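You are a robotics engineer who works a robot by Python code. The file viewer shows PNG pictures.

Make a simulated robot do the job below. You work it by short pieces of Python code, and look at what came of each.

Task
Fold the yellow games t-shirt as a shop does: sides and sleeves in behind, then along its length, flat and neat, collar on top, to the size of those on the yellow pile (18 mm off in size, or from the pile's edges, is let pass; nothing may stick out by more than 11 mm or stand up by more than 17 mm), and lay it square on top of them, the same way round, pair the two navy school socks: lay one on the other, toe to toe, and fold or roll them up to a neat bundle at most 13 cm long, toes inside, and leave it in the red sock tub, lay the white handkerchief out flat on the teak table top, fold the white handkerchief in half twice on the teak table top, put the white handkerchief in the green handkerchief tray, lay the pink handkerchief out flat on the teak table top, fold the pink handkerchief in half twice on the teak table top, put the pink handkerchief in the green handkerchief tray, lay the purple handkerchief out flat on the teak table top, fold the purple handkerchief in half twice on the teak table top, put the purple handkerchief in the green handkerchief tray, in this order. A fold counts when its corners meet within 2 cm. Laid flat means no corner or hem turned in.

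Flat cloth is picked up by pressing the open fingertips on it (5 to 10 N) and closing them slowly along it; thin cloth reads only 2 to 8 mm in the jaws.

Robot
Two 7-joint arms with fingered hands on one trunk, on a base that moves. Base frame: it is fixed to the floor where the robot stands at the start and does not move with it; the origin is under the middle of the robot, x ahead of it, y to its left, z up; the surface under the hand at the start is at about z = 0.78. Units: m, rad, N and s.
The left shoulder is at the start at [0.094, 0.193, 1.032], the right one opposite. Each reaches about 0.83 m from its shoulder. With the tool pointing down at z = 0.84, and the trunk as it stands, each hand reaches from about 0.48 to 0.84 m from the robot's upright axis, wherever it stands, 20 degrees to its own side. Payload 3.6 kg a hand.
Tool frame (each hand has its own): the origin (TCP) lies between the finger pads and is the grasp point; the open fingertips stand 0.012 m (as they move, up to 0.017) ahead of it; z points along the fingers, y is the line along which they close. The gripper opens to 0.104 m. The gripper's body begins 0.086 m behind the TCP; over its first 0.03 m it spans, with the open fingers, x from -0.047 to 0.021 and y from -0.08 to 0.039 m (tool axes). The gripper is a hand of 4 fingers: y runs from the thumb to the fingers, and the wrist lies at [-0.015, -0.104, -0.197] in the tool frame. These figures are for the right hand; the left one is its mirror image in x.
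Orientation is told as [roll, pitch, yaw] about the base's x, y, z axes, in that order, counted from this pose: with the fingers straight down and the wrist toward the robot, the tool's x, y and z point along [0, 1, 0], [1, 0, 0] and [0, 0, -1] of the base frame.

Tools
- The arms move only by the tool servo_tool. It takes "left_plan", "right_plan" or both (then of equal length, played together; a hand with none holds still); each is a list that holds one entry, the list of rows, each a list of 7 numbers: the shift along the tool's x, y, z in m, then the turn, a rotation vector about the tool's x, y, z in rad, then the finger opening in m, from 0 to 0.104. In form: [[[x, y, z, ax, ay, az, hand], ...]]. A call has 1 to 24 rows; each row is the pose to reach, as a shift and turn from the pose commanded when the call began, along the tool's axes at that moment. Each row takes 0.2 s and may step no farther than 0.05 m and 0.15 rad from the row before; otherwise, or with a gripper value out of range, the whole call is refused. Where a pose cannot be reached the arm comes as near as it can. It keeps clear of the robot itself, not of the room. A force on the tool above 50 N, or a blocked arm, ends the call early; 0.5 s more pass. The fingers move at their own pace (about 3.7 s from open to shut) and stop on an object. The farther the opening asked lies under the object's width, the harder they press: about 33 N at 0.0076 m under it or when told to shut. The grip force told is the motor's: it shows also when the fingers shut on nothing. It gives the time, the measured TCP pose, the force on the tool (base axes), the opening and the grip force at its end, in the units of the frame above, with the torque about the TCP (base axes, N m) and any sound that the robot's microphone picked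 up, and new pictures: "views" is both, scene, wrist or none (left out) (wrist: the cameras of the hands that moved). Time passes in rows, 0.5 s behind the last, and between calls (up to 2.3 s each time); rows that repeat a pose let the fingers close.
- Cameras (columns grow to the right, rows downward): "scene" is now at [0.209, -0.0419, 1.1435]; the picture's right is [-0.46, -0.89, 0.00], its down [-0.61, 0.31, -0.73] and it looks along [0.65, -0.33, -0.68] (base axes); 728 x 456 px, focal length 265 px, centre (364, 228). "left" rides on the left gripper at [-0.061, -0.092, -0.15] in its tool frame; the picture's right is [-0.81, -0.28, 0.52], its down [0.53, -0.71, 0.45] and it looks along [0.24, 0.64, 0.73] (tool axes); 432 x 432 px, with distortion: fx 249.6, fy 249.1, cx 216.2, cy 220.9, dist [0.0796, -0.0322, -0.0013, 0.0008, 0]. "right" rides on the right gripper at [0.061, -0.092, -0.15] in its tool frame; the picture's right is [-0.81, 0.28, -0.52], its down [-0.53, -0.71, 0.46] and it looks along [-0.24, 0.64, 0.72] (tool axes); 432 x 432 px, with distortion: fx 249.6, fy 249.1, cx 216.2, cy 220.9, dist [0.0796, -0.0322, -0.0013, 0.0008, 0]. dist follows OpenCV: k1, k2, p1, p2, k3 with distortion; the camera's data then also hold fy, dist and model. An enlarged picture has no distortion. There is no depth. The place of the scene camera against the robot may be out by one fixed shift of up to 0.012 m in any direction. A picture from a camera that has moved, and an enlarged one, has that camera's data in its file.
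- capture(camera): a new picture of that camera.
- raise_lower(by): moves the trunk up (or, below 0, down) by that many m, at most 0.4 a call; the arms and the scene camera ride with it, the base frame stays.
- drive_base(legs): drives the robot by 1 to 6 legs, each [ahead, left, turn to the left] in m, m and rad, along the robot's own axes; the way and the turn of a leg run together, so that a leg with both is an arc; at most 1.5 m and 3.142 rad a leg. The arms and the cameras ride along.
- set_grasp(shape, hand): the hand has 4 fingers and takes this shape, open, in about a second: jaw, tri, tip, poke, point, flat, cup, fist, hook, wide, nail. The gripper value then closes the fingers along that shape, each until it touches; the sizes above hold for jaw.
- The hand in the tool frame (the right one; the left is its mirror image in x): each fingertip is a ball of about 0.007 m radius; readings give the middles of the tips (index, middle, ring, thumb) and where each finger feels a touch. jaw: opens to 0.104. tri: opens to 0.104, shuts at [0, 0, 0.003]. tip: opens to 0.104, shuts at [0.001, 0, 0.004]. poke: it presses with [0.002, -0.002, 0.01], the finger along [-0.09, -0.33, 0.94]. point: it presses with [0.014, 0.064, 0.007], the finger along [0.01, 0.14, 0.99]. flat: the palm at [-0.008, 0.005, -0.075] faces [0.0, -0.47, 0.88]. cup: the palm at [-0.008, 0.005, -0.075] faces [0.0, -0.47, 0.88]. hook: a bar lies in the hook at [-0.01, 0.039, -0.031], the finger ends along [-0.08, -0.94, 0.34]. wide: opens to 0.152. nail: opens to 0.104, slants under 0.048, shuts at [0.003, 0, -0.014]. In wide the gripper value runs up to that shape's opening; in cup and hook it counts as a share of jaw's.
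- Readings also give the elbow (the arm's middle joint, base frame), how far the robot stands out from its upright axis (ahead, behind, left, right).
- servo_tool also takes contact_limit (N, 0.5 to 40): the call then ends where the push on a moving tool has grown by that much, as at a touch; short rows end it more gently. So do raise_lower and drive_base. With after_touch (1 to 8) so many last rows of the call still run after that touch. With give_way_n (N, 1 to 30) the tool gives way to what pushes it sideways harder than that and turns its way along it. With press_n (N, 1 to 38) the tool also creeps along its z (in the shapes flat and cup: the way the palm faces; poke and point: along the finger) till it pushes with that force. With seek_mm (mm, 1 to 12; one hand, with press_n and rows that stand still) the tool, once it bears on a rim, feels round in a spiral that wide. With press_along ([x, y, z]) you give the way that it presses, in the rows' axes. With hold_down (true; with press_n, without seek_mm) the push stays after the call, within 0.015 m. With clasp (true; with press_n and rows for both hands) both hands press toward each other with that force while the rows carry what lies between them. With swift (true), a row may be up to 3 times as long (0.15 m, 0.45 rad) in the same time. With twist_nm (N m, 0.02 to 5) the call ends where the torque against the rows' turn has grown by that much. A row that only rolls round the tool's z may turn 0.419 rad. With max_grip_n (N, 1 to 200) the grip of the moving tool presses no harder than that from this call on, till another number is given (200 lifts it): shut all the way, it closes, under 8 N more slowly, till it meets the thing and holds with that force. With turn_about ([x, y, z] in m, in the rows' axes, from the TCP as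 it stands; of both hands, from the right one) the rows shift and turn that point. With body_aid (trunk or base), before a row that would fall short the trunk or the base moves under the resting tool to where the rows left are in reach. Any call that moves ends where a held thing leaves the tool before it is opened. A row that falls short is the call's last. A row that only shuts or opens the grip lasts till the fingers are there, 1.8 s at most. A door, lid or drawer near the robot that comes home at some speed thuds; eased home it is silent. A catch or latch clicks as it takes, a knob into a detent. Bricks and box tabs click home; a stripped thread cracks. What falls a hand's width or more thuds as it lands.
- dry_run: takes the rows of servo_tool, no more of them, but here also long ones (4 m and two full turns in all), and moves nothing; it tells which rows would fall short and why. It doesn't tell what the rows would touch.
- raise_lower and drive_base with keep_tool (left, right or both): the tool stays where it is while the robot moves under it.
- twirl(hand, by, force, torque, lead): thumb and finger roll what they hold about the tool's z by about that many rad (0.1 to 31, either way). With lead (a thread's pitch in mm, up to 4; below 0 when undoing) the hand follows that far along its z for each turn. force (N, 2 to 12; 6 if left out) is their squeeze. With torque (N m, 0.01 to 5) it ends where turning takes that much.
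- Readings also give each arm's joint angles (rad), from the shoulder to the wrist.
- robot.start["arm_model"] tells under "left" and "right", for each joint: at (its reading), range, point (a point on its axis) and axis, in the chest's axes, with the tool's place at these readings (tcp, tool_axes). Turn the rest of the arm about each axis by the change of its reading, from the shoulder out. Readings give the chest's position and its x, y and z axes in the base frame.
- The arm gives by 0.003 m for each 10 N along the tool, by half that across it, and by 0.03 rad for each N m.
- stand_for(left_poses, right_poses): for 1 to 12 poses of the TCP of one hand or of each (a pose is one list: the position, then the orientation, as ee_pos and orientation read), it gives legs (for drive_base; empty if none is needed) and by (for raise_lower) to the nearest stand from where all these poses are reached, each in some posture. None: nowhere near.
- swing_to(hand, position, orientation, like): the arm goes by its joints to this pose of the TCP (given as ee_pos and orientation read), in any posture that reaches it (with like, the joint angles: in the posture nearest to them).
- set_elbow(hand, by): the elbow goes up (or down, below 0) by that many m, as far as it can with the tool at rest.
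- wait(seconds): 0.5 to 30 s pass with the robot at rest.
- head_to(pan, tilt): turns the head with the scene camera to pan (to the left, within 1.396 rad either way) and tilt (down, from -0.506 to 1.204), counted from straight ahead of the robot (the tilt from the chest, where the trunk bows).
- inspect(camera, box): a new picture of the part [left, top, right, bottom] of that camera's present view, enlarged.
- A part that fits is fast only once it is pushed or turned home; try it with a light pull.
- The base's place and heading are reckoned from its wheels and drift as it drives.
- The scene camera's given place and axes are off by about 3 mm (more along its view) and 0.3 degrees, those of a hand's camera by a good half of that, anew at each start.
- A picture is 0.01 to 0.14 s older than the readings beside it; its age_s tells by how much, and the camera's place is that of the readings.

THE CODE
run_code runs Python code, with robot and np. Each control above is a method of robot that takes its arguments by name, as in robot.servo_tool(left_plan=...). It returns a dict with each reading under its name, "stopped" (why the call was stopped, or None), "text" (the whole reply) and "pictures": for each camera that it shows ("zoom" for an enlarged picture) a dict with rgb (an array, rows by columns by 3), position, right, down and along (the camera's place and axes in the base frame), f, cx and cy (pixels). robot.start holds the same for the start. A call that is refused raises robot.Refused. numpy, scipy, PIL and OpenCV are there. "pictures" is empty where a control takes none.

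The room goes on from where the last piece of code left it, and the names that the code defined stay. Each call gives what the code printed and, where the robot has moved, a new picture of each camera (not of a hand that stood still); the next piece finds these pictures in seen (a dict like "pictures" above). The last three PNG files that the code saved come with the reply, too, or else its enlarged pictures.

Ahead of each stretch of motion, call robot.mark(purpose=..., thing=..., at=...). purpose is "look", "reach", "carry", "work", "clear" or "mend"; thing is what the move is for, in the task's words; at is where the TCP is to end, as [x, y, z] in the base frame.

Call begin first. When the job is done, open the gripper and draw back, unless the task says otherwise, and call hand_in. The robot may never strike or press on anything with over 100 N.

Request:
begin()

```text
The code runs in /workdir/runs/start0.
time_s: 0.0
left_ee_pos: [0.4633, -0.0079, 1.046]
left_orientation: [0.0, 0.0, 0.0]
left_contact_force: [0.0, 0.0, 0.0]
left_ft_torque: [0.0, 0.0, 0.0]
left_opening: 0.1037
left_gripper_force: 0.0
left_shape: jaw
left_fingertips: [[-0.006, 0.0583, 0.0033], [0.0111, 0.0593, 0.0032], [0.0281, 0.0606, 0.0001], [0.0001, -0.0587, 0.0021]]
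left_joint angles: [2.672, 0.4, -1.346, 1.946, 1.475, -1.773, 1.518]
left_elbow: [0.357, 0.288, 1.173]
right_ee_pos: [0.3947, -0.3767, 1.0802]
right_orientation: [0.0, 0.0, 0.0]
right_contact_force: [0.0, 0.0, 0.0]
right_ft_torque: [0.0, 0.0, 0.0]
right_opening: 0.1037
right_gripper_force: 0.1
right_shape: jaw
right_fingertips: [[0.006, 0.0581, 0.0031], [-0.0103, 0.0582, 0.0042], [-0.0281, 0.0586, 0.0001], [-0.0002, -0.0586, 0.0015]]
right_joint angles: [0.84, 1.662, 0.641, 2.007, 1.731, -1.716, 0.496]
right_elbow: [0.107, -0.502, 1.082]
trunk travel left (down, up): [-0.26, 0.276]
robot x, y, heading: [-0.0032, -0.0003, -0.001]
stands out: [0.54, 0.29, 0.35, 0.57]
chest position: [0.0779, -0.0, 1.044]
chest axes: [[0.8064, 0.0, -0.5913], [0.0, 1.0, 0.0], [0.5913, 0.0, 0.8064]]
head pan, tilt: [-0.475, 0.752]
at 0 s; pictures: scene, right, left
```

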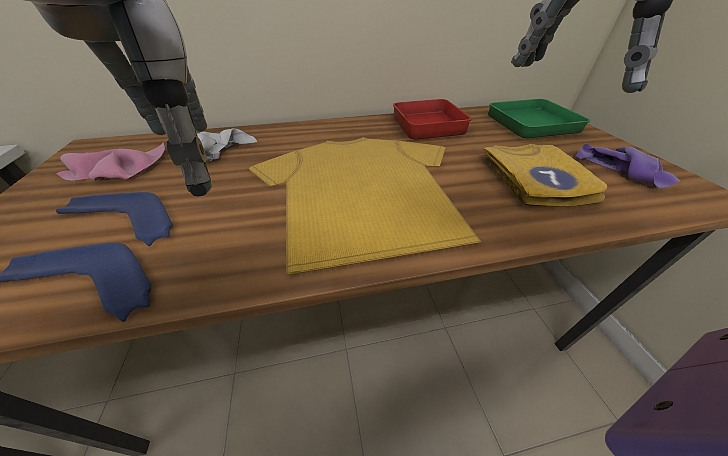

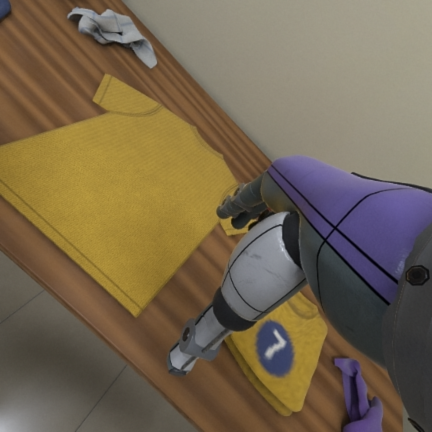

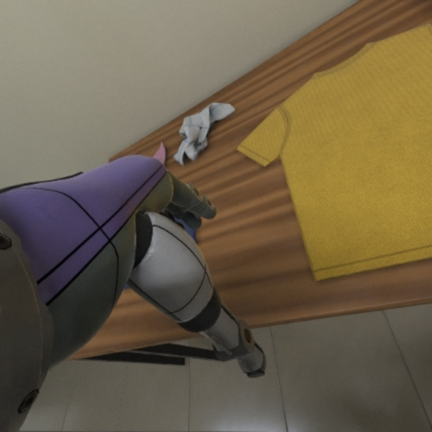

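```python
import numpy as np, cv2, json
from PIL import Image
print(robot.start.keys())
for k,v in robot.start.items():
    if k not in('pictures','text'): print(k, v)
for c,p in robot.start['pictures'].items():
    print(c,{k:(v if k!='rgb' else v.shape) for k,v in p.items()})
r=robot.inspect(camera='scene',box=[230,120,500,290])
print(r['text']); print({k:(v if k!='rgb' else v.shape) for k,v in r['pictures']['zoom'].items()})
r=robot.inspect(camera='scene',box=[460,85,700,235])
r=robot.inspect(camera='scene',box=[0,110,290,340])
```

```text
dict_keys(['stopped', 'text', 'time_s', 'left_ee_pos', 'left_orientation', 'left_contact_force', 'left_ft_torque', 'left_opening', 'left_gripper_force', 'left_shape', 'left_fingertips', 'left_joint angles', 'left_elbow', 'right_ee_pos', 'right_orientation', 'right_contact_force', 'right_ft_torque', 'right_opening', 'right_gripper_force', 'right_shape', 'right_fingertips', 'right_joint angles', 'right_elbow', 'trunk travel left (down, up)', 'robot x, y, heading', 'stands out', 'chest position', 'chest axes', 'head pan, tilt', 'pictures', 'arm_model'])
stopped None
time_s 0.0
left_ee_pos [0.4633, -0.0079, 1.046]
left_orientation [0.0, 0.0, 0.0]
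left_contact_force [0.0, 0.0, 0.0]
left_ft_torque [0.0, 0.0, 0.0]
left_opening 0.1037
left_gripper_force 0.0
left_shape jaw
left_fingertips [[-0.006, 0.0583, 0.0033], [0.0111, 0.0593, 0.0032], [0.0281, 0.0606, 0.0001], [0.0001, -0.0587, 0.0021]]
left_joint angles [2.672, 0.4, -1.346, 1.946, 1.475, -1.773, 1.518]
left_elbow [0.357, 0.288, 1.173]
right_ee_pos [0.3947, -0.3767, 1.0802]
right_orientation [0.0, 0.0, 0.0]
right_contact_force [0.0, 0.0, 0.0]
right_ft_torque [0.0, 0.0, 0.0]
right_opening 0.1037
right_gripper_force 0.1
right_shape jaw
right_fingertips [[0.006, 0.0581, 0.0031], [-0.0103, 0.0582, 0.0042], [-0.0281, 0.0586, 0.0001], [-0.0002, -0.0586, 0.0015]]
right_joint angles [0.84, 1.662, 0.641, 2.007, 1.731, -1.716, 0.496]
right_elbow [0.107, -0.502, 1.082]
trunk travel left (down, up) [-0.26, 0.276]
robot x, y, heading [-0.0032, -0.0003, -0.001]
stands out [0.54, 0.29, 0.35, 0.57]
chest position [0.0779, -0.0, 1.044]
chest axes [[0.8064, 0.0, -0.5913], [0.0, 1.0, 0.0], [0.5913, 0.0, 0.8064]]
head pan, tilt [-0.475, 0.752]
arm_model {'left': {'at': [2.67192, 0.40003, -1.34547, 1.94657, 1.47445, -1.77378, 1.51826], 'range': [[-1.15192, 2.96706], [-0.40143, 2.56563], [-2.56563, 2.56563], [0.03491, 2.51327], [-2.86234, 2.86234], [-2.00713, 2.00713], [-3.00197, 3.00197]], 'point': [[0.02, 0.1246, 0.0], [0.02, 0.1926, 0.0], [0.059, 0.2291, 0.0769], [0.1493, 0.2879, 0.2691], [0.1438, 0.1987, 0.306], [0.1089, 0.0072, 0.327], [0.1615, 0.0072, 0.3111]], 'axis': [[0.0, -1.0, 0.0], [-0.8917, 0.0, 0.4526], [-0.4169, -0.3894, -0.8213], [0.9085, -0.2058, -0.3636], [0.1785, 0.9781, -0.1075], [-0.2886, -0.0524, -0.956], [-0.9573, 0.0004, 0.289]], 'slides': [False, False, False, False, False, False, False], 'tcp': [0.3097, -0.0079, 0.2296], 'tool_axes': [[0.0004, 1.0, -0.0001],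 [0.8069, -0.0003, 0.5907], [0.5907, -0.0003, -0.8069]]}, 'right': {'at': [0.8395, 1.6619, 0.64054, 2.00765, 1.73206, -1.71583, 0.4962], 'range': [[-1.15192, 2.96706], [-0.40143, 2.56563], [-2.56563, 2.56563], [0.03491, 2.51327], [-2.86234, 2.86234], [-2.00713, 2.00713], [-3.00197, 3.00197]], 'point': [[0.02, -0.1246, 0.0], [0.02, -0.1926, 0.0], [0.0137, -0.2858, 0.0057], [0.0016, -0.5017, 0.0479], [0.0113, -0.484, 0.1425], [0.0333, -0.3919, 0.3139], [0.0859, -0.3918, 0.298]], 'axis': [[0.0, -1.0, 0.0], [-0.6678, 0.0, -0.7443], [-0.0677, -0.9959, 0.0607], [-0.9934, 0.0729, 0.0883], [0.1123, 0.4706, 0.8752], [0.1375, -0.8797, 0.4553], [0.9575, 0.0005, -0.2883]], 'slides': [False, False, False, False, False, False, False], 'tcp': [0.2341, -0.3767, 0.2165], 'tool_axes': [[-0.0003, 1.0, 0.0006], [0.8065, -0.0002, 0.5912], [0.5912, 0.0007, -0.8065]]}}
scene {'position': array([ 0.209 , -0.0419,  1.1435]), 'right': array([-0.4578, -0.889 ,  0.    ]), 'down': array([-0.6071,  0.3126, -0.7306]), 'along': array([ 0.6495, -0.3345, -0.6829]), 'f': 265.0, 'cx': 364.0, 'cy': 228.0, 'age_s': 0.049, 'rgb': (456, 728, 3)}
right {'position': array([ 0.3036, -0.3162,  1.2296]), 'right': array([ 0.2736, -0.8115,  0.5163]), 'down': array([-0.7131, -0.5314, -0.4573]), 'along': array([ 0.6455, -0.243 , -0.7241]), 'f': 249.6, 'cx': 216.2, 'cy': 220.9, 'fy': 249.1, 'dist': array([ 0.0796, -0.0322, -0.0013,  0.0008,  0.    ]), 'model': 'radial', 'age_s': 0.053, 'rgb': (432, 432, 3)}
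left {'position': array([ 0.3727, -0.0704,  1.1949]), 'right': array([-0.2755, -0.8096, -0.5183]), 'down': array([-0.7122,  0.5341, -0.4555]), 'along': array([ 0.6456,  0.2437, -0.7238]), 'f': 249.6, 'cx': 216.2, 'cy': 220.9, 'fy': 249.1, 'dist': array([ 0.0796, -0.0322, -0.0013,  0.0008,  0.    ]), 'model': 'radial', 'age_s': 0.045, 'rgb': (432, 432, 3)}
2.68 times; it has an f, cx and cy of its own
{'position': array([ 0.209 , -0.0419,  1.1435]), 'right': array([-0.4578, -0.889 ,  0.    ]), 'down': array([-0.6071,  0.3126, -0.7306]), 'along': array([ 0.6495, -0.3345, -0.6829]), 'f': 710.8, 'cx': 361.3, 'cy': 289.7, 'age_s': 0.049, 'rgb': (456, 728, 3)}
at 0 s; pictures: 002_zoom.png, 003_zoom.png, 004_zoom.png
```

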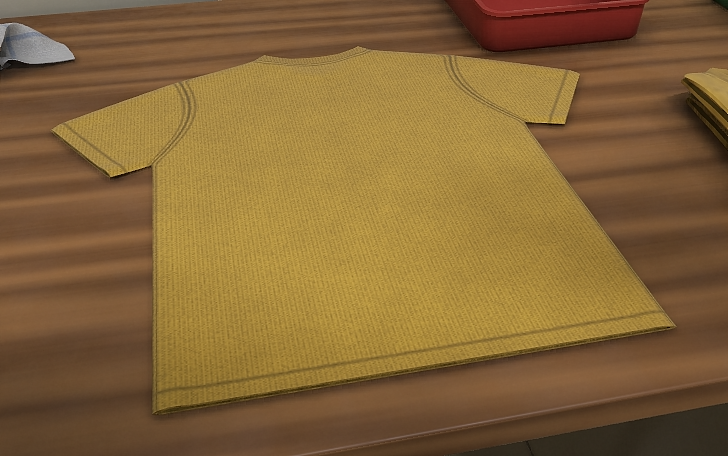

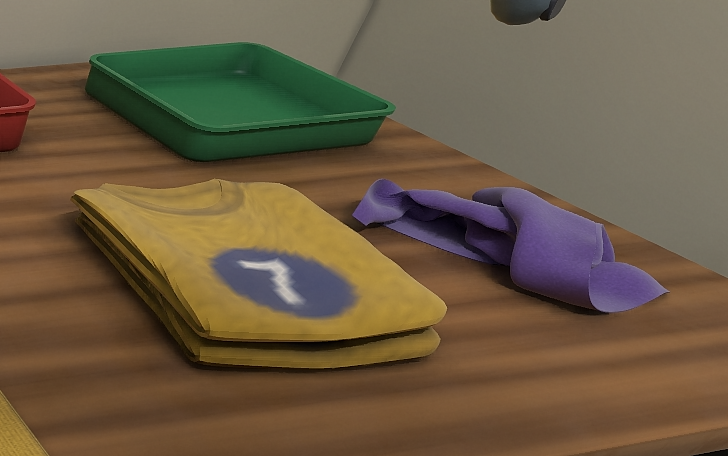

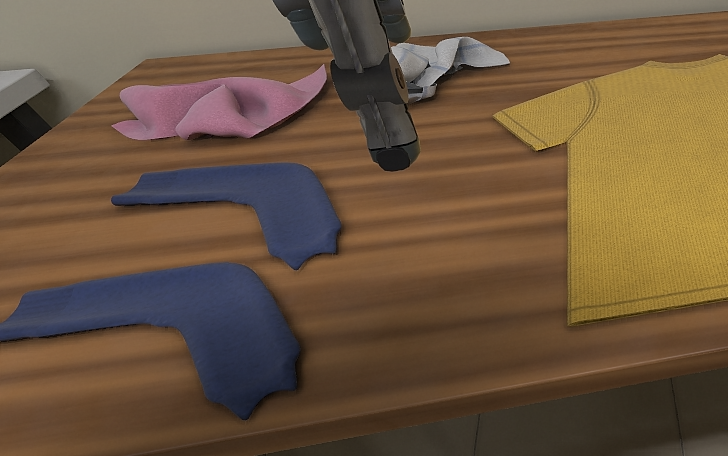

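```python
from scipy.spatial.transform import Rotation as Rot
from PIL import ImageDraw
def proj(p,P):
    P=np.asarray(P,float); d=P-p['position']
    x=d@p['right']; y=d@p['down']; z=d@p['along']
    a=x/z; b=y/z
    if 'dist' in p and p.get('dist') is not None:
        k1,k2,p1,p2,k3=p['dist']; r2=a*a+b*b
        s=1+k1*r2+k2*r2*r2+k3*r2**3
        a2=a*s+2*p1*a*b+p2*(r2+2*a*a); b2=b*s+p1*(r2+2*b*b)+2*p2*a*b
        bad=(r2>1.8)
        a,b=a2,b2
    else: bad=False
    u=p['f']*a+p['cx']; v=p.get('fy',p['f'])*b+p['cy']
    u=np.where((z<=0.01)|bad,-1e4,u)
    return np.stack([u,v],-1)
def ray(p,u,v):
    a=(u-p['cx'])/p['f']; b=(v-p['cy'])/p.get('fy',p['f'])
    if p.get('dist') is not None:
        K=np.eye(3); ab=cv2.undistortPoints(np.array([[[a,b]]],float),K,np.array(p['dist'],float))[0,0]; a,b=ab
    d=a*p['right']+b*p['down']+p['along']; return d/np.linalg.norm(d)
def bp(p,u,v,z=0.78):
    d=ray(p,u,v); t=(z-p['position'][2])/d[2]; return p['position']+t*d
def tri(obs):
    A=np.zeros((3,3));b=np.zeros(3)
    for p,u,v in obs:
        d=ray(p,u,v); M=np.eye(3)-np.outer(d,d); A+=M; b+=M@p['position']
    X=np.linalg.solve(A,b)
    return X,[float(np.linalg.norm((np.eye(3)-np.outer(ray(p,u,v),ray(p,u,v)))@(X-p['position']))) for p,u,v in obs]
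def ortho(p,xr,yr,z=0.78,res=0.001,grid=0.05,name=None,marks=None):
    xs=np.arange(xr[1],xr[0],-res); ys=np.arange(yr[1],yr[0],-res)
    X,Y=np.meshgrid(xs,ys,indexing='ij'); P=np.stack([X,Y,np.full_like(X,z)],-1)
    ps=p if isinstance(p,list) else [p]
    out=np.zeros(X.shape+(3,),np.uint8)
    for q in ps:
        uv=proj(q,P).astype(np.float32)
        im=cv2.remap(np.ascontiguousarray(q['rgb']),uv[...,0],uv[...,1],cv2.INTER_CUBIC)
        H,W=q['rgb'].shape[:2]
        m=(uv[...,0]>=1)&(uv[...,0]<W-2)&(uv[...,1]>=1)&(uv[...,1]<H-2)
        out[m]=im[m]
    raw=out.copy()
    if name:
        I=Image.fromarray(out); D=ImageDraw.Draw(I,'RGBA')
        if grid:
            for x in np.arange(np.ceil(xr[0]/grid)*grid,xr[1],grid):
                r=(xr[1]-x)/res; D.line([(0,r),(I.width,r)],fill=(255,255,255,60)); D.text((2,r-11),'%.2f'%x,fill=(255,255,255,255))
            for y in np.arange(np.ceil(yr[0]/grid)*grid,yr[1],grid):
                c=(yr[1]-y)/res; D.line([(c,0),(c,I.height)],fill=(255,255,255,60)); D.text((c+2,2),'%.2f'%y,fill=(255,255,255,255))
        for m in (marks or []):
            c=(yr[1]-m[1])/res; r=(xr[1]-m[0])/res; D.ellipse([c-3,r-3,c+3,r+3],outline=(255,0,0,255))
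        I.save(name)
    return raw
S0=robot.start['pictures']
ortho(S0['scene'],(0.25,1.1),(-1.15,0.55),res=0.0014,grid=0.1,name='o1.png')
ortho(S0['right'],(0.25,1.1),(-1.15,0.55),res=0.0014,grid=0.1,name='o2.png')
ortho(S0['left'],(0.25,1.1),(-1.15,0.55),res=0.0014,grid=0.1,name='o3.png')
```

```text
at 0 s; pictures: o1.png, o2.png, o3.png
```

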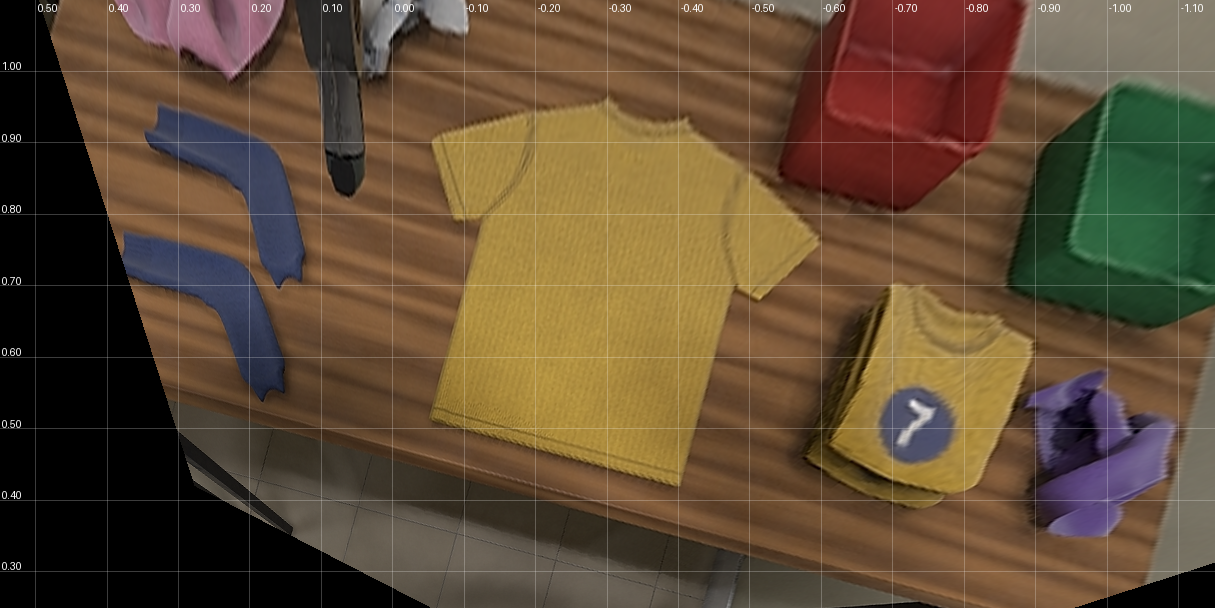

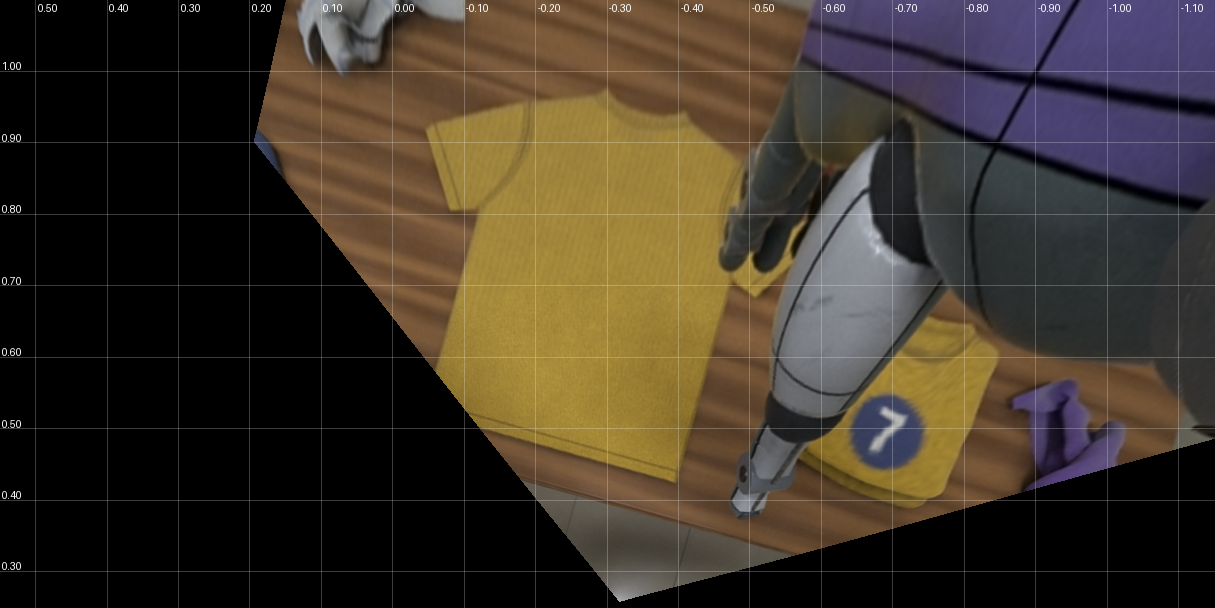

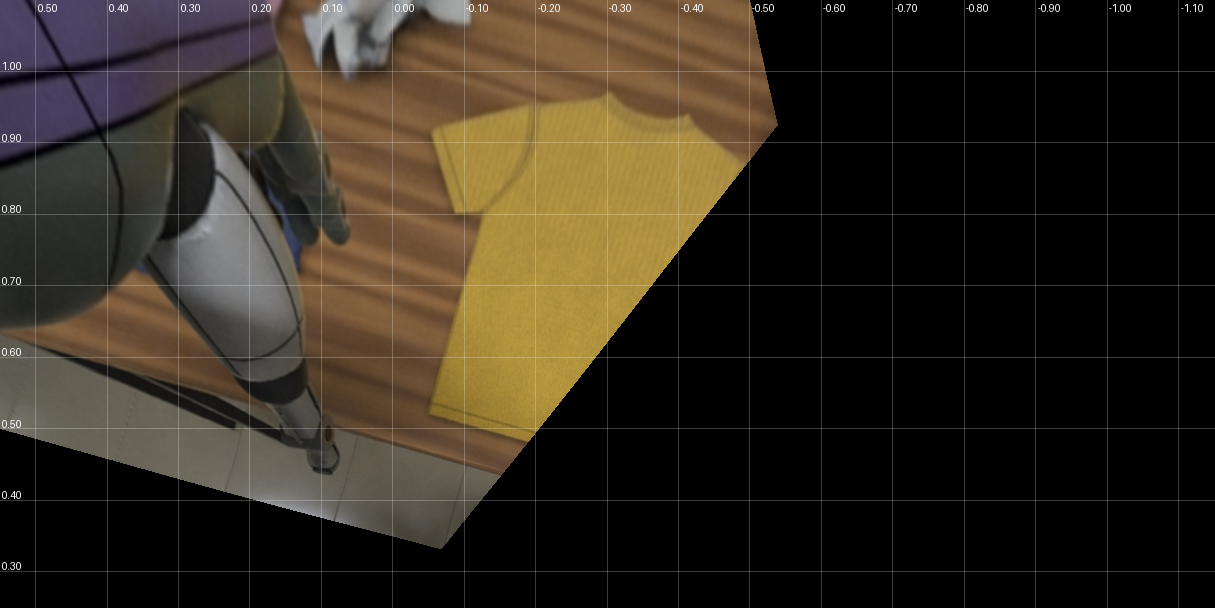

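```python
def zoom(cam,box):
    return robot.inspect(camera=cam,box=box)['pictures']['zoom']
Zs=zoom('scene',[240,125,490,282])
Zr=zoom('right',[0,60,260,320])
Zl=zoom('left',[200,40,432,290])
for z in (Zs,Zr,Zl): print({k:(v if k!='rgb' else v.shape) for k,v in z.items()})
```

```text
{'position': array([ 0.209 , -0.0419,  1.1435]), 'right': array([-0.4578, -0.889 ,  0.    ]), 'down': array([-0.6071,  0.3126, -0.7306]), 'along': array([ 0.6495, -0.3345, -0.6829]), 'f': 769.7, 'cx': 361.1, 'cy': 299.2, 'age_s': 0.049, 'rgb': (456, 728, 3)}
{'position': array([ 0.3036, -0.3162,  1.2296]), 'right': array([ 0.2736, -0.8115,  0.5163]), 'down': array([-0.7131, -0.5314, -0.4573]), 'along': array([ 0.6455, -0.243 , -0.7241]), 'f': 423.7, 'cx': 355.6, 'cy': 265.4, 'age_s': 0.053, 'rgb': (432, 432, 3)}
{'position': array([ 0.3727, -0.0704,  1.1949]), 'right': array([-0.2755, -0.8096, -0.5183]), 'down': array([-0.7122,  0.5341, -0.4555]), 'along': array([ 0.6456,  0.2437, -0.7238]), 'f': 441.5, 'cx': 56.8, 'cy': 310.0, 'age_s': 0.045, 'rgb': (432, 432, 3)}
at 0 s; pictures: 005_zoom.png, 006_zoom.png, 007_zoom.png
```

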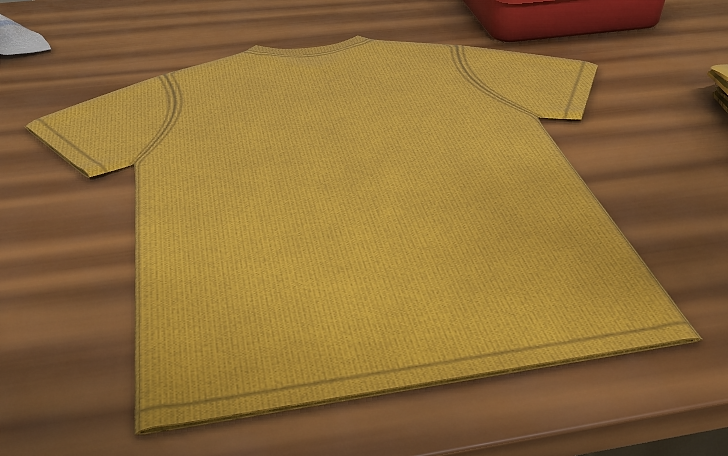

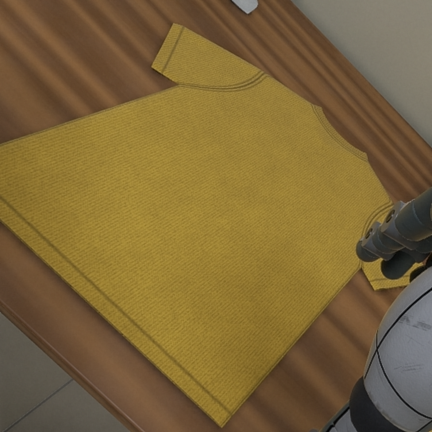

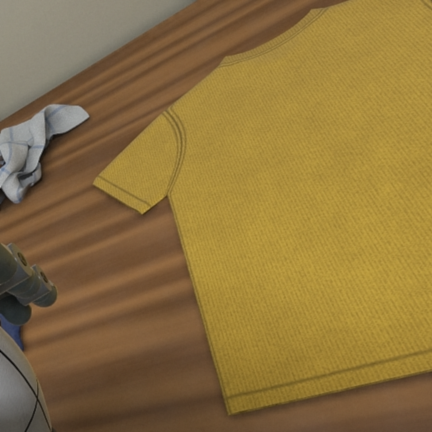

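```python
pts={ 'slvL_top':((25,125),(173,23),(93,183)),
'slvL_bot':((89,176),(151,67),(141,213)),
'pitL':((135,164),(178,84),(167,195)),
'neckL':((255,45),(319,106),(225,57)),
'neckR':((361,36),(367,153),(315,8)),
'hemL':((135,431),None,(227,413)),
'hemR':((701,338),(222,427),None),
'slvR_bot':((582,119),(375,289),None),
'pitR':((539,118),(361,267),None),
'slvR_top':((598,65),None,None)}
for k,(s,r_,l) in pts.items():
    o=[]
    line=k.ljust(9)
    for z,q in ((Zs,s),(Zr,r_),(Zl,l)):
        line+=' '+(str(np.round(bp(z,*q,z=0.784)[:2],4)) if q else '      -       ')
    if r_ and l: 
        X,e=tri([(Zr,*r_),(Zl,*l)]); line+=' tri '+str(np.round(X,4))+str(np.round(e,4))
    print(line)
```

```text
slvL_top  [ 0.8945 -0.0537] [ 0.9122 -0.049 ] [ 0.9082 -0.0551] tri [ 0.8966 -0.0555  0.7941][0.001 0.001]
slvL_bot  [ 0.7861 -0.0865] [ 0.8009 -0.0828] [ 0.7989 -0.0863] tri [ 0.7932 -0.0862  0.7902][0.0005 0.0005]
pitL      [ 0.7863 -0.125 ] [ 0.8039 -0.1219] [ 0.7992 -0.1249] tri [ 0.7958 -0.1245  0.7892][0.0015 0.0015]
neckL     [ 0.9523 -0.2985] [ 0.9684 -0.296 ] [ 0.9632 -0.3012] tri [ 0.9516 -0.2964  0.7936][0.0013 0.0013]
neckR     [ 0.9205 -0.4082] [ 0.9407 -0.4099] [ 0.9308 -0.4122] tri [ 0.9245 -0.4076  0.7921][0.0027 0.0027]
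hemL      [ 0.5116 -0.0507]       -        [ 0.5216 -0.048 ]
hemR      [ 0.4172 -0.3972] [ 0.4242 -0.3959]       -       
slvR_bot  [ 0.6727 -0.5074] [ 0.6831 -0.5063]       -       
pitR      [ 0.6921 -0.4736] [ 0.704  -0.4744]       -       
slvR_top  [ 0.7501 -0.5908]       -              -
at 0 s; pictures: none, as the robot has not moved
```

```python
Ps=zoom('scene',[478,132,614,217])
Pr=zoom('right',[205,270,365,430])
Fs=zoom('scene',[130,100,290,200])
```

```text
at 0 s; pictures: 008_zoom.png, 009_zoom.png, 010_zoom.png
```

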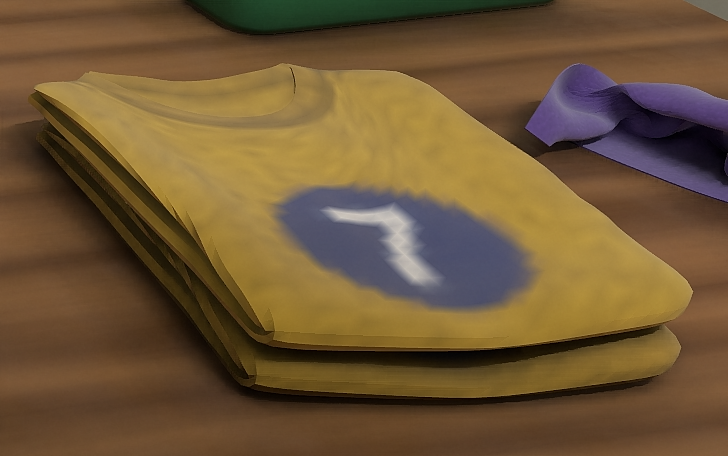

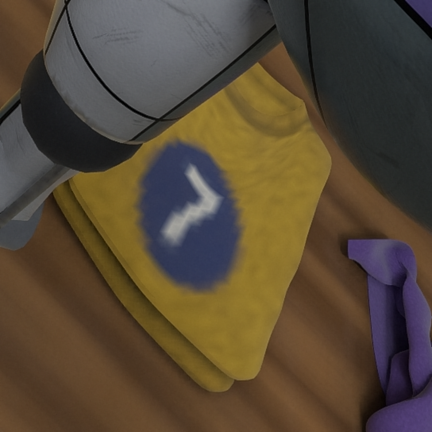

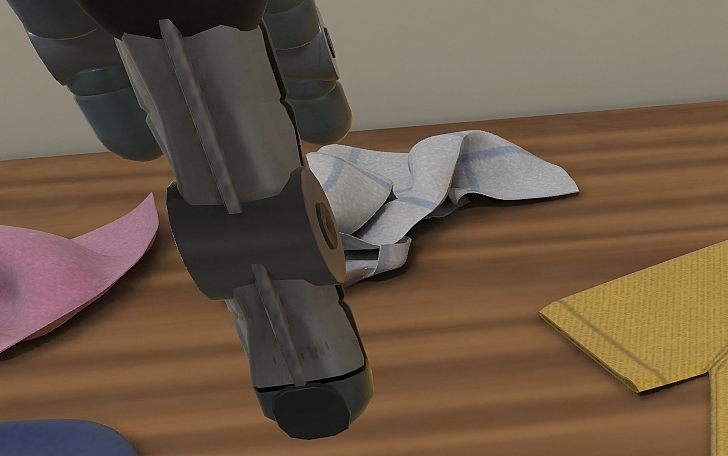

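```python
R0=np.array([[0,1,0],[1,0,0],[0,0,-1.]]).T
def Rof(o): return Rot.from_euler('xyz',o).as_matrix()@R0
def tips(r,h): return np.array(r[h+'_ee_pos'])+np.array(r[h+'_fingertips'])@Rof(r[h+'_orientation']).T
print(np.round(proj(Fs,tips(robot.start,'left')),1), Fs['f'])
from scipy.optimize import least_squares
def adj(p,sh,rv):
    q=dict(p); R=Rot.from_rotvec(rv).as_matrix()
    q['position']=p['position']+sh
    for k in('right','down','along'): q[k]=R@p[k]
    return q
names=[k for k,v in pts.items() if sum(x is not None for x in v)>1]
def res(x):
    cs=[adj(Zs,x[0:3],x[3:6]),adj(Zr,x[6:9],x[9:12]),adj(Zl,x[12:15],x[15:18])]
    z=x[18]; out=[x[0:3]/0.007,x[3:6]/0.003,x[6:9]/0.0015,x[9:12]/0.002,x[12:15]/0.0015,x[15:18]/0.002]
    for i,k in enumerate(names):
        P=np.array([x[19+2*i],x[20+2*i],z])
        for c,q in zip(cs,pts[k]):
            if q: out.append((proj(c,P)-np.array(q))/1.2)
    return np.concatenate(out)
x0=np.r_[np.zeros(18),0.787,np.concatenate([bp(Zs,*pts[k][0],z=0.785)[:2] for k in names])]
s=least_squares(res,x0); x=s.x
print(np.round(x[:19],4),s.cost)
cov=np.linalg.inv(s.jac.T@s.jac); print(np.round(np.sqrt(np.diag(cov))[:19],4))
for i,k in enumerate(names): print(k,np.round(x[19+2*i:21+2*i],4))
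SH=x[0:3].copy(); RV=x[3:6].copy()
Psa=adj(Ps,SH,RV); Pra=adj(Pr,x[6:9],x[9:12])
for k,a,b in [('7top',(325,212),(190,167)),('7corner',(398,210),(215,202)),('7bot',(428,284),(168,238)),('neckR',(291,65),(304,101)),('farR',(400,73),(331,160)),('nearR',(688,295),(248,378)),('nearRlow',(675,355),(218,390))]:
    X,e=tri([(Psa,*a),(Pra,*b)]); print(k,np.round(X,4),np.round(e,4))
```

```text
[[293.   89.6]
 [204.2 101.7]
 [104.7  99.2]
 [277.7 351. ]] 1205.8
[ 6.40e-03  2.30e-03  5.20e-03  2.00e-03 -8.00e-04 -2.90e-03 -1.00e-04
 -3.00e-04 -6.00e-04 -2.00e-04  1.10e-03 -3.00e-04 -2.00e-04  2.00e-04
  4.00e-04 -3.00e-04 -6.00e-04  1.60e-03  7.88e-01] 5.127132083353574
[0.0021 0.0024 0.0025 0.0024 0.0023 0.0021 0.0013 0.0015 0.0013 0.0019
 0.0018 0.0018 0.0013 0.0014 0.0013 0.0019 0.0018 0.0018 0.0049]
slvL_top [ 0.9042 -0.0531]
slvL_bot [ 0.7952 -0.0855]
pitL [ 0.796  -0.1243]
neckL [ 0.9597 -0.298 ]
neckR [ 0.9287 -0.4089]
hemL [ 0.5198 -0.0484]
hemR [ 0.4229 -0.3954]
slvR_bot [ 0.6784 -0.5058]
pitR [ 0.6986 -0.473 ]
7top [ 0.508  -0.6512  0.8213] [0.0012 0.0012]
7corner [ 0.4921 -0.6752  0.8242] [0.0011 0.0011]
7bot [ 0.4538 -0.6416  0.8198] [0.0001 0.0001]
neckR [ 0.6167 -0.7699  0.8176] [0.0003 0.0003]
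farR [ 0.5755 -0.7952  0.8244] [0.0013 0.0013]
nearR [ 0.3963 -0.7156  0.8256] [0.0008 0.0008]
nearRlow [ 0.3866 -0.7115  0.804 ] [0.0004 0.0004]
at 0 s; pictures: none, as the robot has not moved
```

```python
TH=np.radians(-15.6)
U=np.array([np.cos(TH),np.sin(TH),0]); V=np.array([-np.sin(TH),np.cos(TH),0]); Zv=np.array([0,0,1.])
def W(u,v,z=0.783): return u*U+v*V+z*Zv
def T(P): P=np.asarray(P,float); P=np.r_[P,0][:3] if len(P)==2 else P; return np.array([P@U,P@V,P[2]])
def orthoT(p,ur,vr,z=0.785,res=0.001,grid=0.05,name=None,marks=None,lines=None):
    us=np.arange(ur[1],ur[0],-res); vs=np.arange(vr[1],vr[0],-res)
    A,B=np.meshgrid(us,vs,indexing='ij'); P=A[...,None]*U+B[...,None]*V+z*Zv
    ps=p if isinstance(p,list) else [p]
    out=np.zeros(A.shape+(3,),np.uint8)
    for q in ps:
        uv=proj(q,P).astype(np.float32)
        im=cv2.remap(np.ascontiguousarray(q['rgb']),uv[...,0],uv[...,1],cv2.INTER_CUBIC)
        H,Wd=q['rgb'].shape[:2]
        m=(uv[...,0]>=1)&(uv[...,0]<Wd-2)&(uv[...,1]>=1)&(uv[...,1]<H-2)
        out[m]=im[m]
    raw=out.copy()
    if name:
        I=Image.fromarray(out); D=ImageDraw.Draw(I,'RGBA')
        if grid:
            for a in np.arange(np.ceil(ur[0]/grid)*grid,ur[1],grid):
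                r=(ur[1]-a)/res; D.line([(0,r),(I.width,r)],fill=(255,255,255,60)); D.text((2,r-11),'%.2f'%a,fill=(255,255,255,255))
            for b in np.arange(np.ceil(vr[0]/grid)*grid,vr[1],grid):
                c=(vr[1]-b)/res; D.line([(c,0),(c,I.height)],fill=(255,255,255,60)); D.text((c+2,2),'%.2f'%b,fill=(255,255,255,255))
        for m in (marks or []):
            c=(vr[1]-m[1])/res; r=(ur[1]-m[0])/res; D.ellipse([c-3,r-3,c+3,r+3],outline=(255,0,0,255))
        for L in (lines or []):
            D.line([((vr[1]-m[1])/res,(ur[1]-m[0])/res) for m in L],fill=(0,255,255,200))
        I.save(name)
    return raw
Zsa=adj(Zs,SH,RV)
for k,v in pts.items(): print(k,np.round(T(bp(Zsa,*v[0],z=0.788)),4))
orthoT(Psa,(0.5,0.88),(-0.7,-0.33),z=0.822,res=0.0005,name='o1.png')
orthoT(Pra,(0.5,0.88),(-0.7,-0.33),z=0.822,res=0.0005,name='o2.png')
orthoT(adj(S0['scene'],SH,RV),(0.4,1.25),(-1.0,0.8),z=0.785,res=0.0014,grid=0.1,name='o3.png')
```

```text
slvL_top [0.8852 0.1923 0.788 ]
slvL_bot [0.7888 0.1315 0.788 ]
pitL [0.7992 0.0943 0.788 ]
neckL [ 1.0057 -0.0292  0.788 ]
neckR [ 1.0038 -0.1437  0.788 ]
hemL [0.5134 0.0928 0.788 ]
hemR [ 0.514  -0.2671  0.788 ]
slvR_bot [ 0.7901 -0.3054  0.788 ]
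pitR [ 0.8    -0.2676  0.788 ]
slvR_top [ 0.8869 -0.3651  0.788 ]
at 0 s; pictures: o1.png, o2.png, o3.png
```

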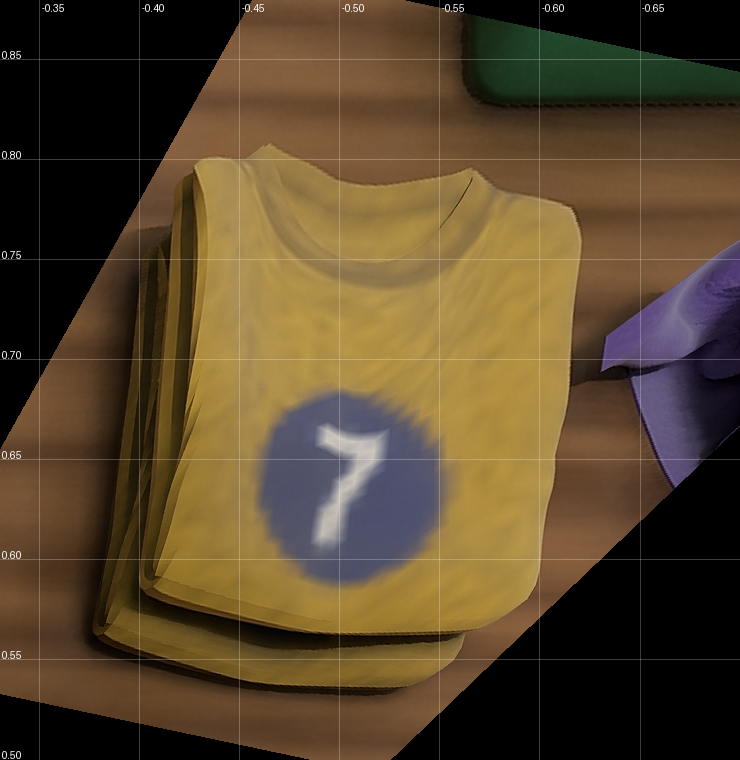

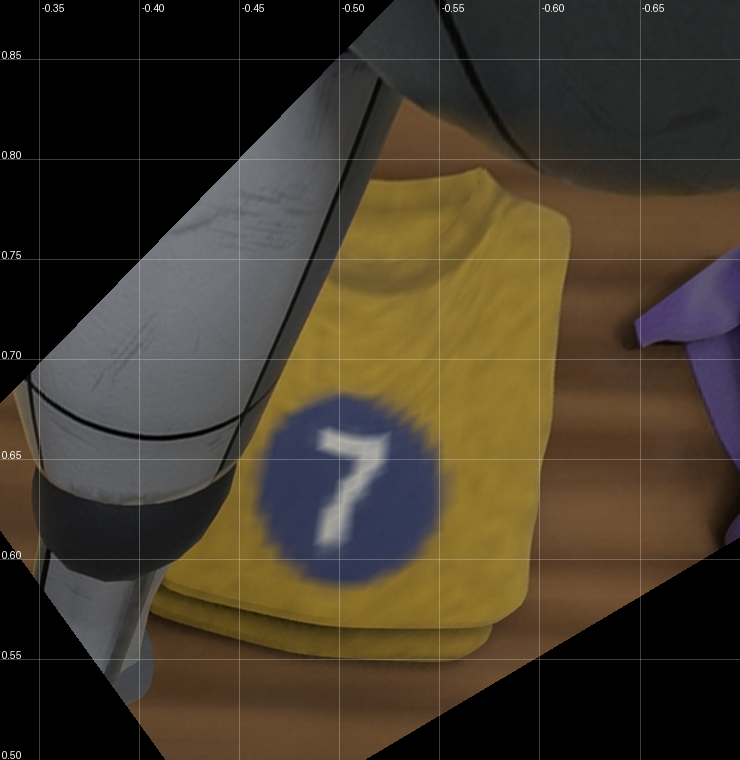

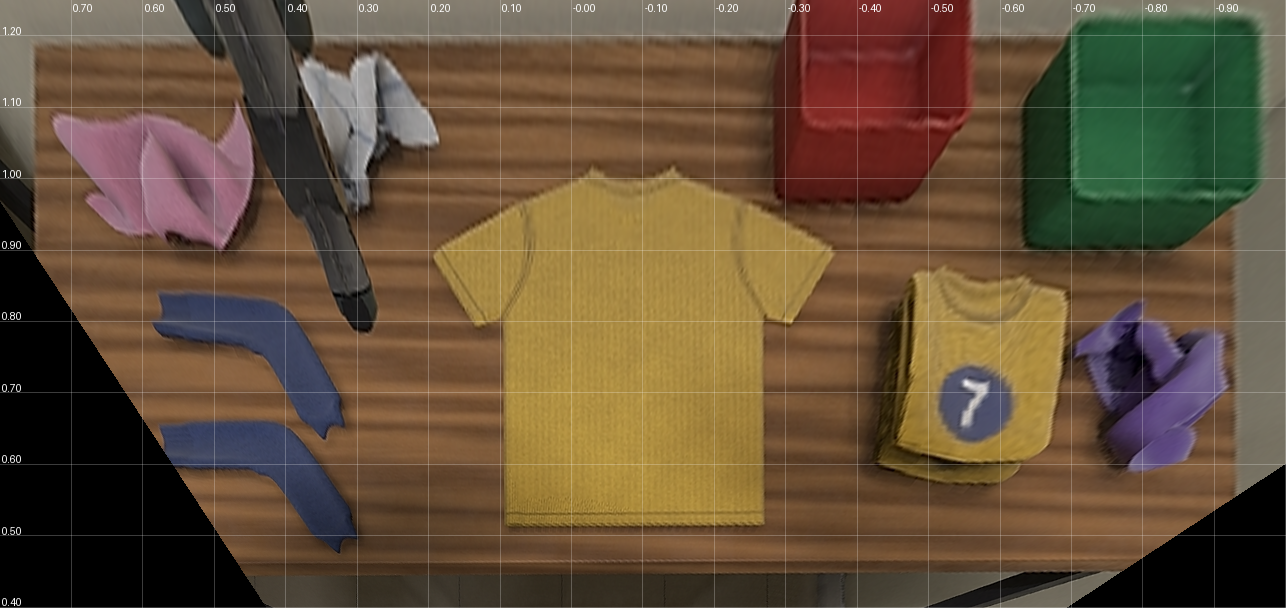

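```python
AM=robot.start['arm_model']
def fk(h,q,full=False):
    m=AM[h]; R=np.eye(3); t=np.zeros(3); P=[];A=[]
    for i in range(7):
        a=np.array(m['axis'][i]); a=a/np.linalg.norm(a); p=np.array(m['point'][i])
        P.append(R@p+t); A.append(R@a)
        Ri=Rot.from_rotvec(a*(q[i]-m['at'][i])).as_matrix()
        t=t+R@(p-Ri@p); R=R@Ri
    tcp=R@np.array(m['tcp'])+t; Rt=R@np.array(m['tool_axes']).T
    return (tcp,Rt,np.array(P),np.array(A)) if full else (tcp,Rt)
CH0=(np.array(robot.start['chest position']),np.array(robot.start['chest axes']).T)
print(CH0[1]@fk('left',AM['left']['at'])[0]+CH0[0], np.round(CH0[1]@fk('left',AM['left']['at'])[1],3))
for h in('left','right'):
    _,_,P,A=fk(h,AM[h]['at'],True); print(h); print(np.round(P@CH0[1].T+CH0[0],3)); print(np.round(A@CH0[1].T,2))
def pose(u,v,z,yaw,roll=0,pitch=0): return list(np.round(W(u,v,z),4))+[roll,pitch,float(np.radians(yaw)+TH)]
vc=-0.087
L=[pose(0.535,vc-0.15,0.795,-90),pose(0.535,vc-0.04,0.81,-90)]
Rr=[pose(0.85,vc-0.23,0.795,90),pose(0.85,vc+0.04,0.81,90)]
r=robot.stand_for(left_poses=L,right_poses=Rr); print(r['text'])
L=[pose(0.535,vc-0.15,0.795,0),pose(0.535,vc-0.04,0.81,0)]
Rr=[pose(0.85,vc-0.23,0.795,0),pose(0.85,vc+0.04,0.81,0)]
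r=robot.stand_for(left_poses=L,right_poses=Rr); print(r['text'])
```

```text
[ 0.46340456 -0.0079      1.04602383] [[ 0.     1.    -0.001]
 [ 1.    -0.    -0.   ]
 [-0.    -0.001 -1.   ]]
left
[[0.094 0.125 1.032]
 [0.094 0.193 1.032]
 [0.171 0.229 1.071]
 [0.357 0.288 1.173]
 [0.375 0.199 1.206]
 [0.359 0.007 1.243]
 [0.392 0.007 1.199]]
[[ 0.   -1.    0.  ]
 [-0.45  0.    0.89]
 [-0.82 -0.39 -0.42]
 [ 0.52 -0.21 -0.83]
 [ 0.08  0.98 -0.19]
 [-0.8  -0.05 -0.6 ]
 [-0.6   0.    0.8 ]]
right
[[ 0.094 -0.125  1.032]
 [ 0.094 -0.193  1.032]
 [ 0.092 -0.286  1.04 ]
 [ 0.108 -0.502  1.082]
 [ 0.171 -0.484  1.152]
 [ 0.29  -0.392  1.277]
 [ 0.323 -0.392  1.234]]
[[ 0.   -1.    0.  ]
 [-0.98  0.   -0.21]
 [-0.02 -1.    0.09]
 [-0.75  0.07  0.66]
 [ 0.61  0.47  0.64]
 [ 0.38 -0.88  0.29]
 [ 0.6   0.   -0.8 ]]
legs: [[0.225, -0.225, 0.0]]
by: 0.0
legs: [[0.225, -0.15, 0.0]]
by: 0.1
at 0 s; pictures: scene
```

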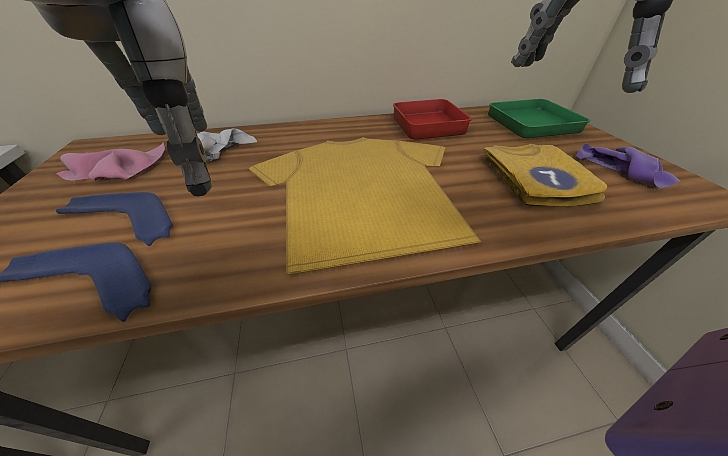

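```python
robot.mark(purpose='look',thing='room for the base under the teak table',at=robot.start['right_ee_pos'])
r=robot.head_to(pan=-0.27,tilt=1.2); print(r['text'])
p=r['pictures']['scene']; print({k:v for k,v in p.items() if k!='rgb'})
```

```text
time_s: 1.1
left_ee_pos: [0.4633, -0.0079, 1.046]
left_orientation: [0.0, 0.0, 0.0]
left_contact_force: [0.0, 0.1, -0.1]
left_ft_torque: [-0.01, -0.01, 0.0]
left_opening: 0.1037
left_gripper_force: 0.1
left_shape: jaw
left_fingertips: [[-0.006, 0.0583, 0.0033], [0.0111, 0.0593, 0.0032], [0.0281, 0.0606, 0.0001], [0.0001, -0.0587, 0.0021]]
left_joint angles: [2.672, 0.4, -1.346, 1.946, 1.475, -1.773, 1.518]
left_elbow: [0.357, 0.288, 1.173]
right_ee_pos: [0.3947, -0.3767, 1.0802]
right_orientation: [0.0, 0.0, 0.0]
right_contact_force: [0.0, -0.1, -0.1]
right_ft_torque: [0.02, -0.01, 0.01]
right_opening: 0.1037
right_gripper_force: 0.0
right_shape: jaw
right_fingertips: [[0.006, 0.0581, 0.0031], [-0.0103, 0.0582, 0.0042], [-0.0281, 0.0586, 0.0001], [-0.0002, -0.0586, 0.0015]]
right_joint angles: [0.84, 1.662, 0.641, 2.007, 1.731, -1.716, 0.496]
right_elbow: [0.107, -0.502, 1.082]
trunk travel left (down, up): [-0.26, 0.276]
robot x, y, heading: [-0.0032, -0.0003, -0.001]
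stands out: [0.54, 0.29, 0.35, 0.57]
chest position: [0.0779, -0.0, 1.044]
chest axes: [[0.8064, 0.0, -0.5914], [0.0, 1.0, 0.0], [0.5914, 0.0, 0.8064]]
head pan, tilt: [-0.394, 0.93]
cut short: leg 1
{'position': array([ 0.2023, -0.0311,  1.1281]), 'right': array([-0.3836, -0.9235,  0.    ]), 'down': array([-0.7406,  0.3077, -0.5974]), 'along': array([ 0.5516, -0.2292, -0.802 ]), 'f': 265.0, 'cx': 364.0, 'cy': 228.0, 'age_s': 0.04}
at 1 s; pictures: scene
```

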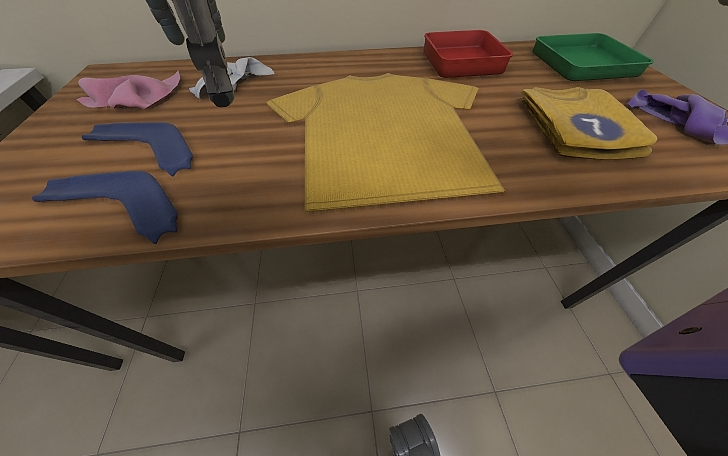

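```python
S1=r['pictures']['scene']
print('wheel',bp(S1,412,420,z=0.12),'legs',T(bp(S1,182,356,z=0)),T(bp(S1,567,303,z=0)),T(bp(S1,120,366,z=0)))
print('wall',T(bp(S1,640,330,z=0)),T(bp(S1,575,240,z=0)))
def chest_for(u,v,head,CH=CH0):
    Rz=Rot.from_euler('z',head+TH).as_matrix(); b=W(u,v,0)
    return (b+Rz@(CH[0]-np.array([-0.0032,-0.0003,0])),Rz@CH[1])
def ik(h,ch,P,R,q0=None,it=80,w=0.02):
    m=AM[h]; lo,hi=np.array(m['range']).T; q=np.array(m['at'] if q0 is None else q0,float)
    Pc=ch[1].T@(P-ch[0]); Rc=ch[1].T@R; mid=(lo+hi)/2
    for k in range(it):
        t,Rt,Pj,A=fk(h,q,True)
        e=np.r_[Pc-t,0.3*Rot.from_matrix(Rc@Rt.T).as_rotvec()]
        J=np.vstack([np.cross(A,t-Pj).T,0.3*A.T])
        Ji=J.T@np.linalg.inv(J@J.T+1e-4*np.eye(6))
        s=(q-mid)/((hi-lo)/2); g=-0.15*np.sign(s)*np.abs(s)**5
        dq=Ji@e+(np.eye(7)-Ji@J)@g*(k<it-10)
        n=np.abs(dq).max()
        if n>0.3: dq*=0.3/n
        q=np.clip(q+dq,lo+0.02,hi-0.02)
        if k>15 and np.linalg.norm(e)<3e-4 and n<3e-3: break
    t,Rt,Pj,A=fk(h,q,True)
    err=np.linalg.norm(Pc-t)+0.3*np.linalg.norm(Rot.from_matrix(Rc@Rt.T).as_rotvec())
    return q,err,np.min(np.minimum(q-lo,hi-q)),Pj@ch[1].T+ch[0]
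def RT(yaw,tv=0,tu=0):
    # yaw in table frame (deg); tv: fingers lean to point toward +v (deg); tu: fingers lean to point toward +u
    return Rot.from_rotvec(U*np.radians(tv)).as_matrix()@Rot.from_rotvec(-V*np.radians(tu)).as_matrix()@Rof([0,0,np.radians(yaw)+TH])
print(np.round([T(RT(0,20,0)[:,2]),T(RT(0,0,20)[:,2])],2))
ch=chest_for(0,0,0)
import time; t0=time.time()
for yaw in(0,45,90,-45,-90):
    print('right hand yaw',yaw,' cols v= 0.3..-0.6')
    for u in (0.8,0.7,0.6,0.5,0.4,0.3,0.2):
        s='%.1f '%u
        for v in np.arange(0.3,-0.61,-0.1):
            q,e,m,_=ik('right',ch,W(u,v,0.795),RT(yaw),q0=[1.5,1.0,0.6,1.6,0.5,-1.0,0],it=50)
            s+=(' %.2f'%m if e<0.003 else '  -- ')
        print(s)
print(time.time()-t0)
```

```text
wheel [ 0.15783317 -0.17277401  0.12      ] legs [0.50483773 0.70330812 0.        ] [ 0.52248368 -0.9110804   0.        ] [0.49700372 0.92864654 0.        ]
wall [ 0.3785111  -1.14399697  0.        ] [ 0.82972099 -1.14356394  0.        ]
[[-0.    0.34 -0.94]
 [ 0.34  0.   -0.94]]
right hand yaw 0  cols v= 0.3..-0.6
0.8   --   --   --   --  0.16 0.36  --   --   --   -- 
0.7   --   --  0.22 0.47 0.52 0.55 0.61 0.68 0.48  -- 
0.6   --  0.11 0.32 0.28 0.32 0.42 0.52 0.60 0.66 0.68
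0.5   --  0.17 0.08 0.11 0.21 0.22 0.31 0.52 0.65 0.66
0.4   --  0.04 0.09 0.10  --   --   --  0.22 0.54 0.60
0.3   --   --  0.02  --   --   --   --  0.02 0.37 0.56
0.2   --   --  0.04  --   --   --   --   --  0.31 0.55
right hand yaw 45  cols v= 0.3..-0.6
0.8   --   --   --   --   --   --   --   --   --   -- 
0.7   --   --  0.31 0.55 0.70 0.66 0.62  --   --   -- 
0.6   --  0.28 0.54 0.64 0.64 0.65 0.63 0.57 0.47  -- 
0.5  0.07 0.38 0.56 0.45 0.38 0.43 0.59 0.65 0.54 0.34
0.4  0.09 0.39 0.29 0.09  --  0.07 0.25 0.54 0.53 0.42
0.3   --  0.28 0.04  --   --   --   --  0.32 0.47 0.36
0.2   --   --   --   --   --   --   --  0.21 0.41 0.30
right hand yaw 90  cols v= 0.3..-0.6
0.8   --   --   --   --   --   --   --   --   --   -- 
0.7   --   --   --   --   --   --   --   --   --   -- 
0.6   --  0.11 0.46 0.59 0.52 0.44 0.33  --   --   -- 
0.5  0.03 0.37 0.65 0.63 0.58 0.52 0.43 0.30 0.11  -- 
0.4  0.15 0.44 0.50 0.34 0.30 0.37 0.56 0.46 0.25  -- 
0.3  0.13 0.42 0.18  --   --  0.02 0.24 0.35 0.22 0.09
0.2   --  0.27  --   --   --   --   --  0.28 0.16 0.03
right hand yaw -45  cols v= 0.3..-0.6
0.8   --   --   --   --   --   --   --   --   --   -- 
0.7   --   --   --  0.16 0.23 0.27 0.35 0.48 0.68  -- 
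0.6   --   --   --   --  0.04 0.10 0.13 0.21 0.38 0.59
0.5   --   --   --   --   --  0.04 0.07 0.04 0.25 0.43
0.4   --   --   --   --   --   --   --  0.08 0.28 0.39
0.3   --   --   --   --   --   --   --   --  0.12 0.41
0.2   --   --   --   --   --   --   --   --  0.02 0.40
right hand yaw -90  cols v= 0.3..-0.6
0.8   --   --   --   --   --   --   --   --   --   -- 
0.7   --   --   --   --   --  0.21 0.27 0.41  --   -- 
0.6   --   --   --   --   --  0.02 0.14 0.28 0.38 0.51
0.5   --   --   --   --   --   --  0.07 0.18 0.35 0.42
0.4   --   --   --   --   --   --  0.02 0.12 0.27 0.39
0.3   --   --   --   --   --   --   --   --  0.14 0.35
0.2   --   --   --   --   --   --   --   --   --  0.22
3.932806968688965
at 1 s; pictures: none, as the robot has not moved
```

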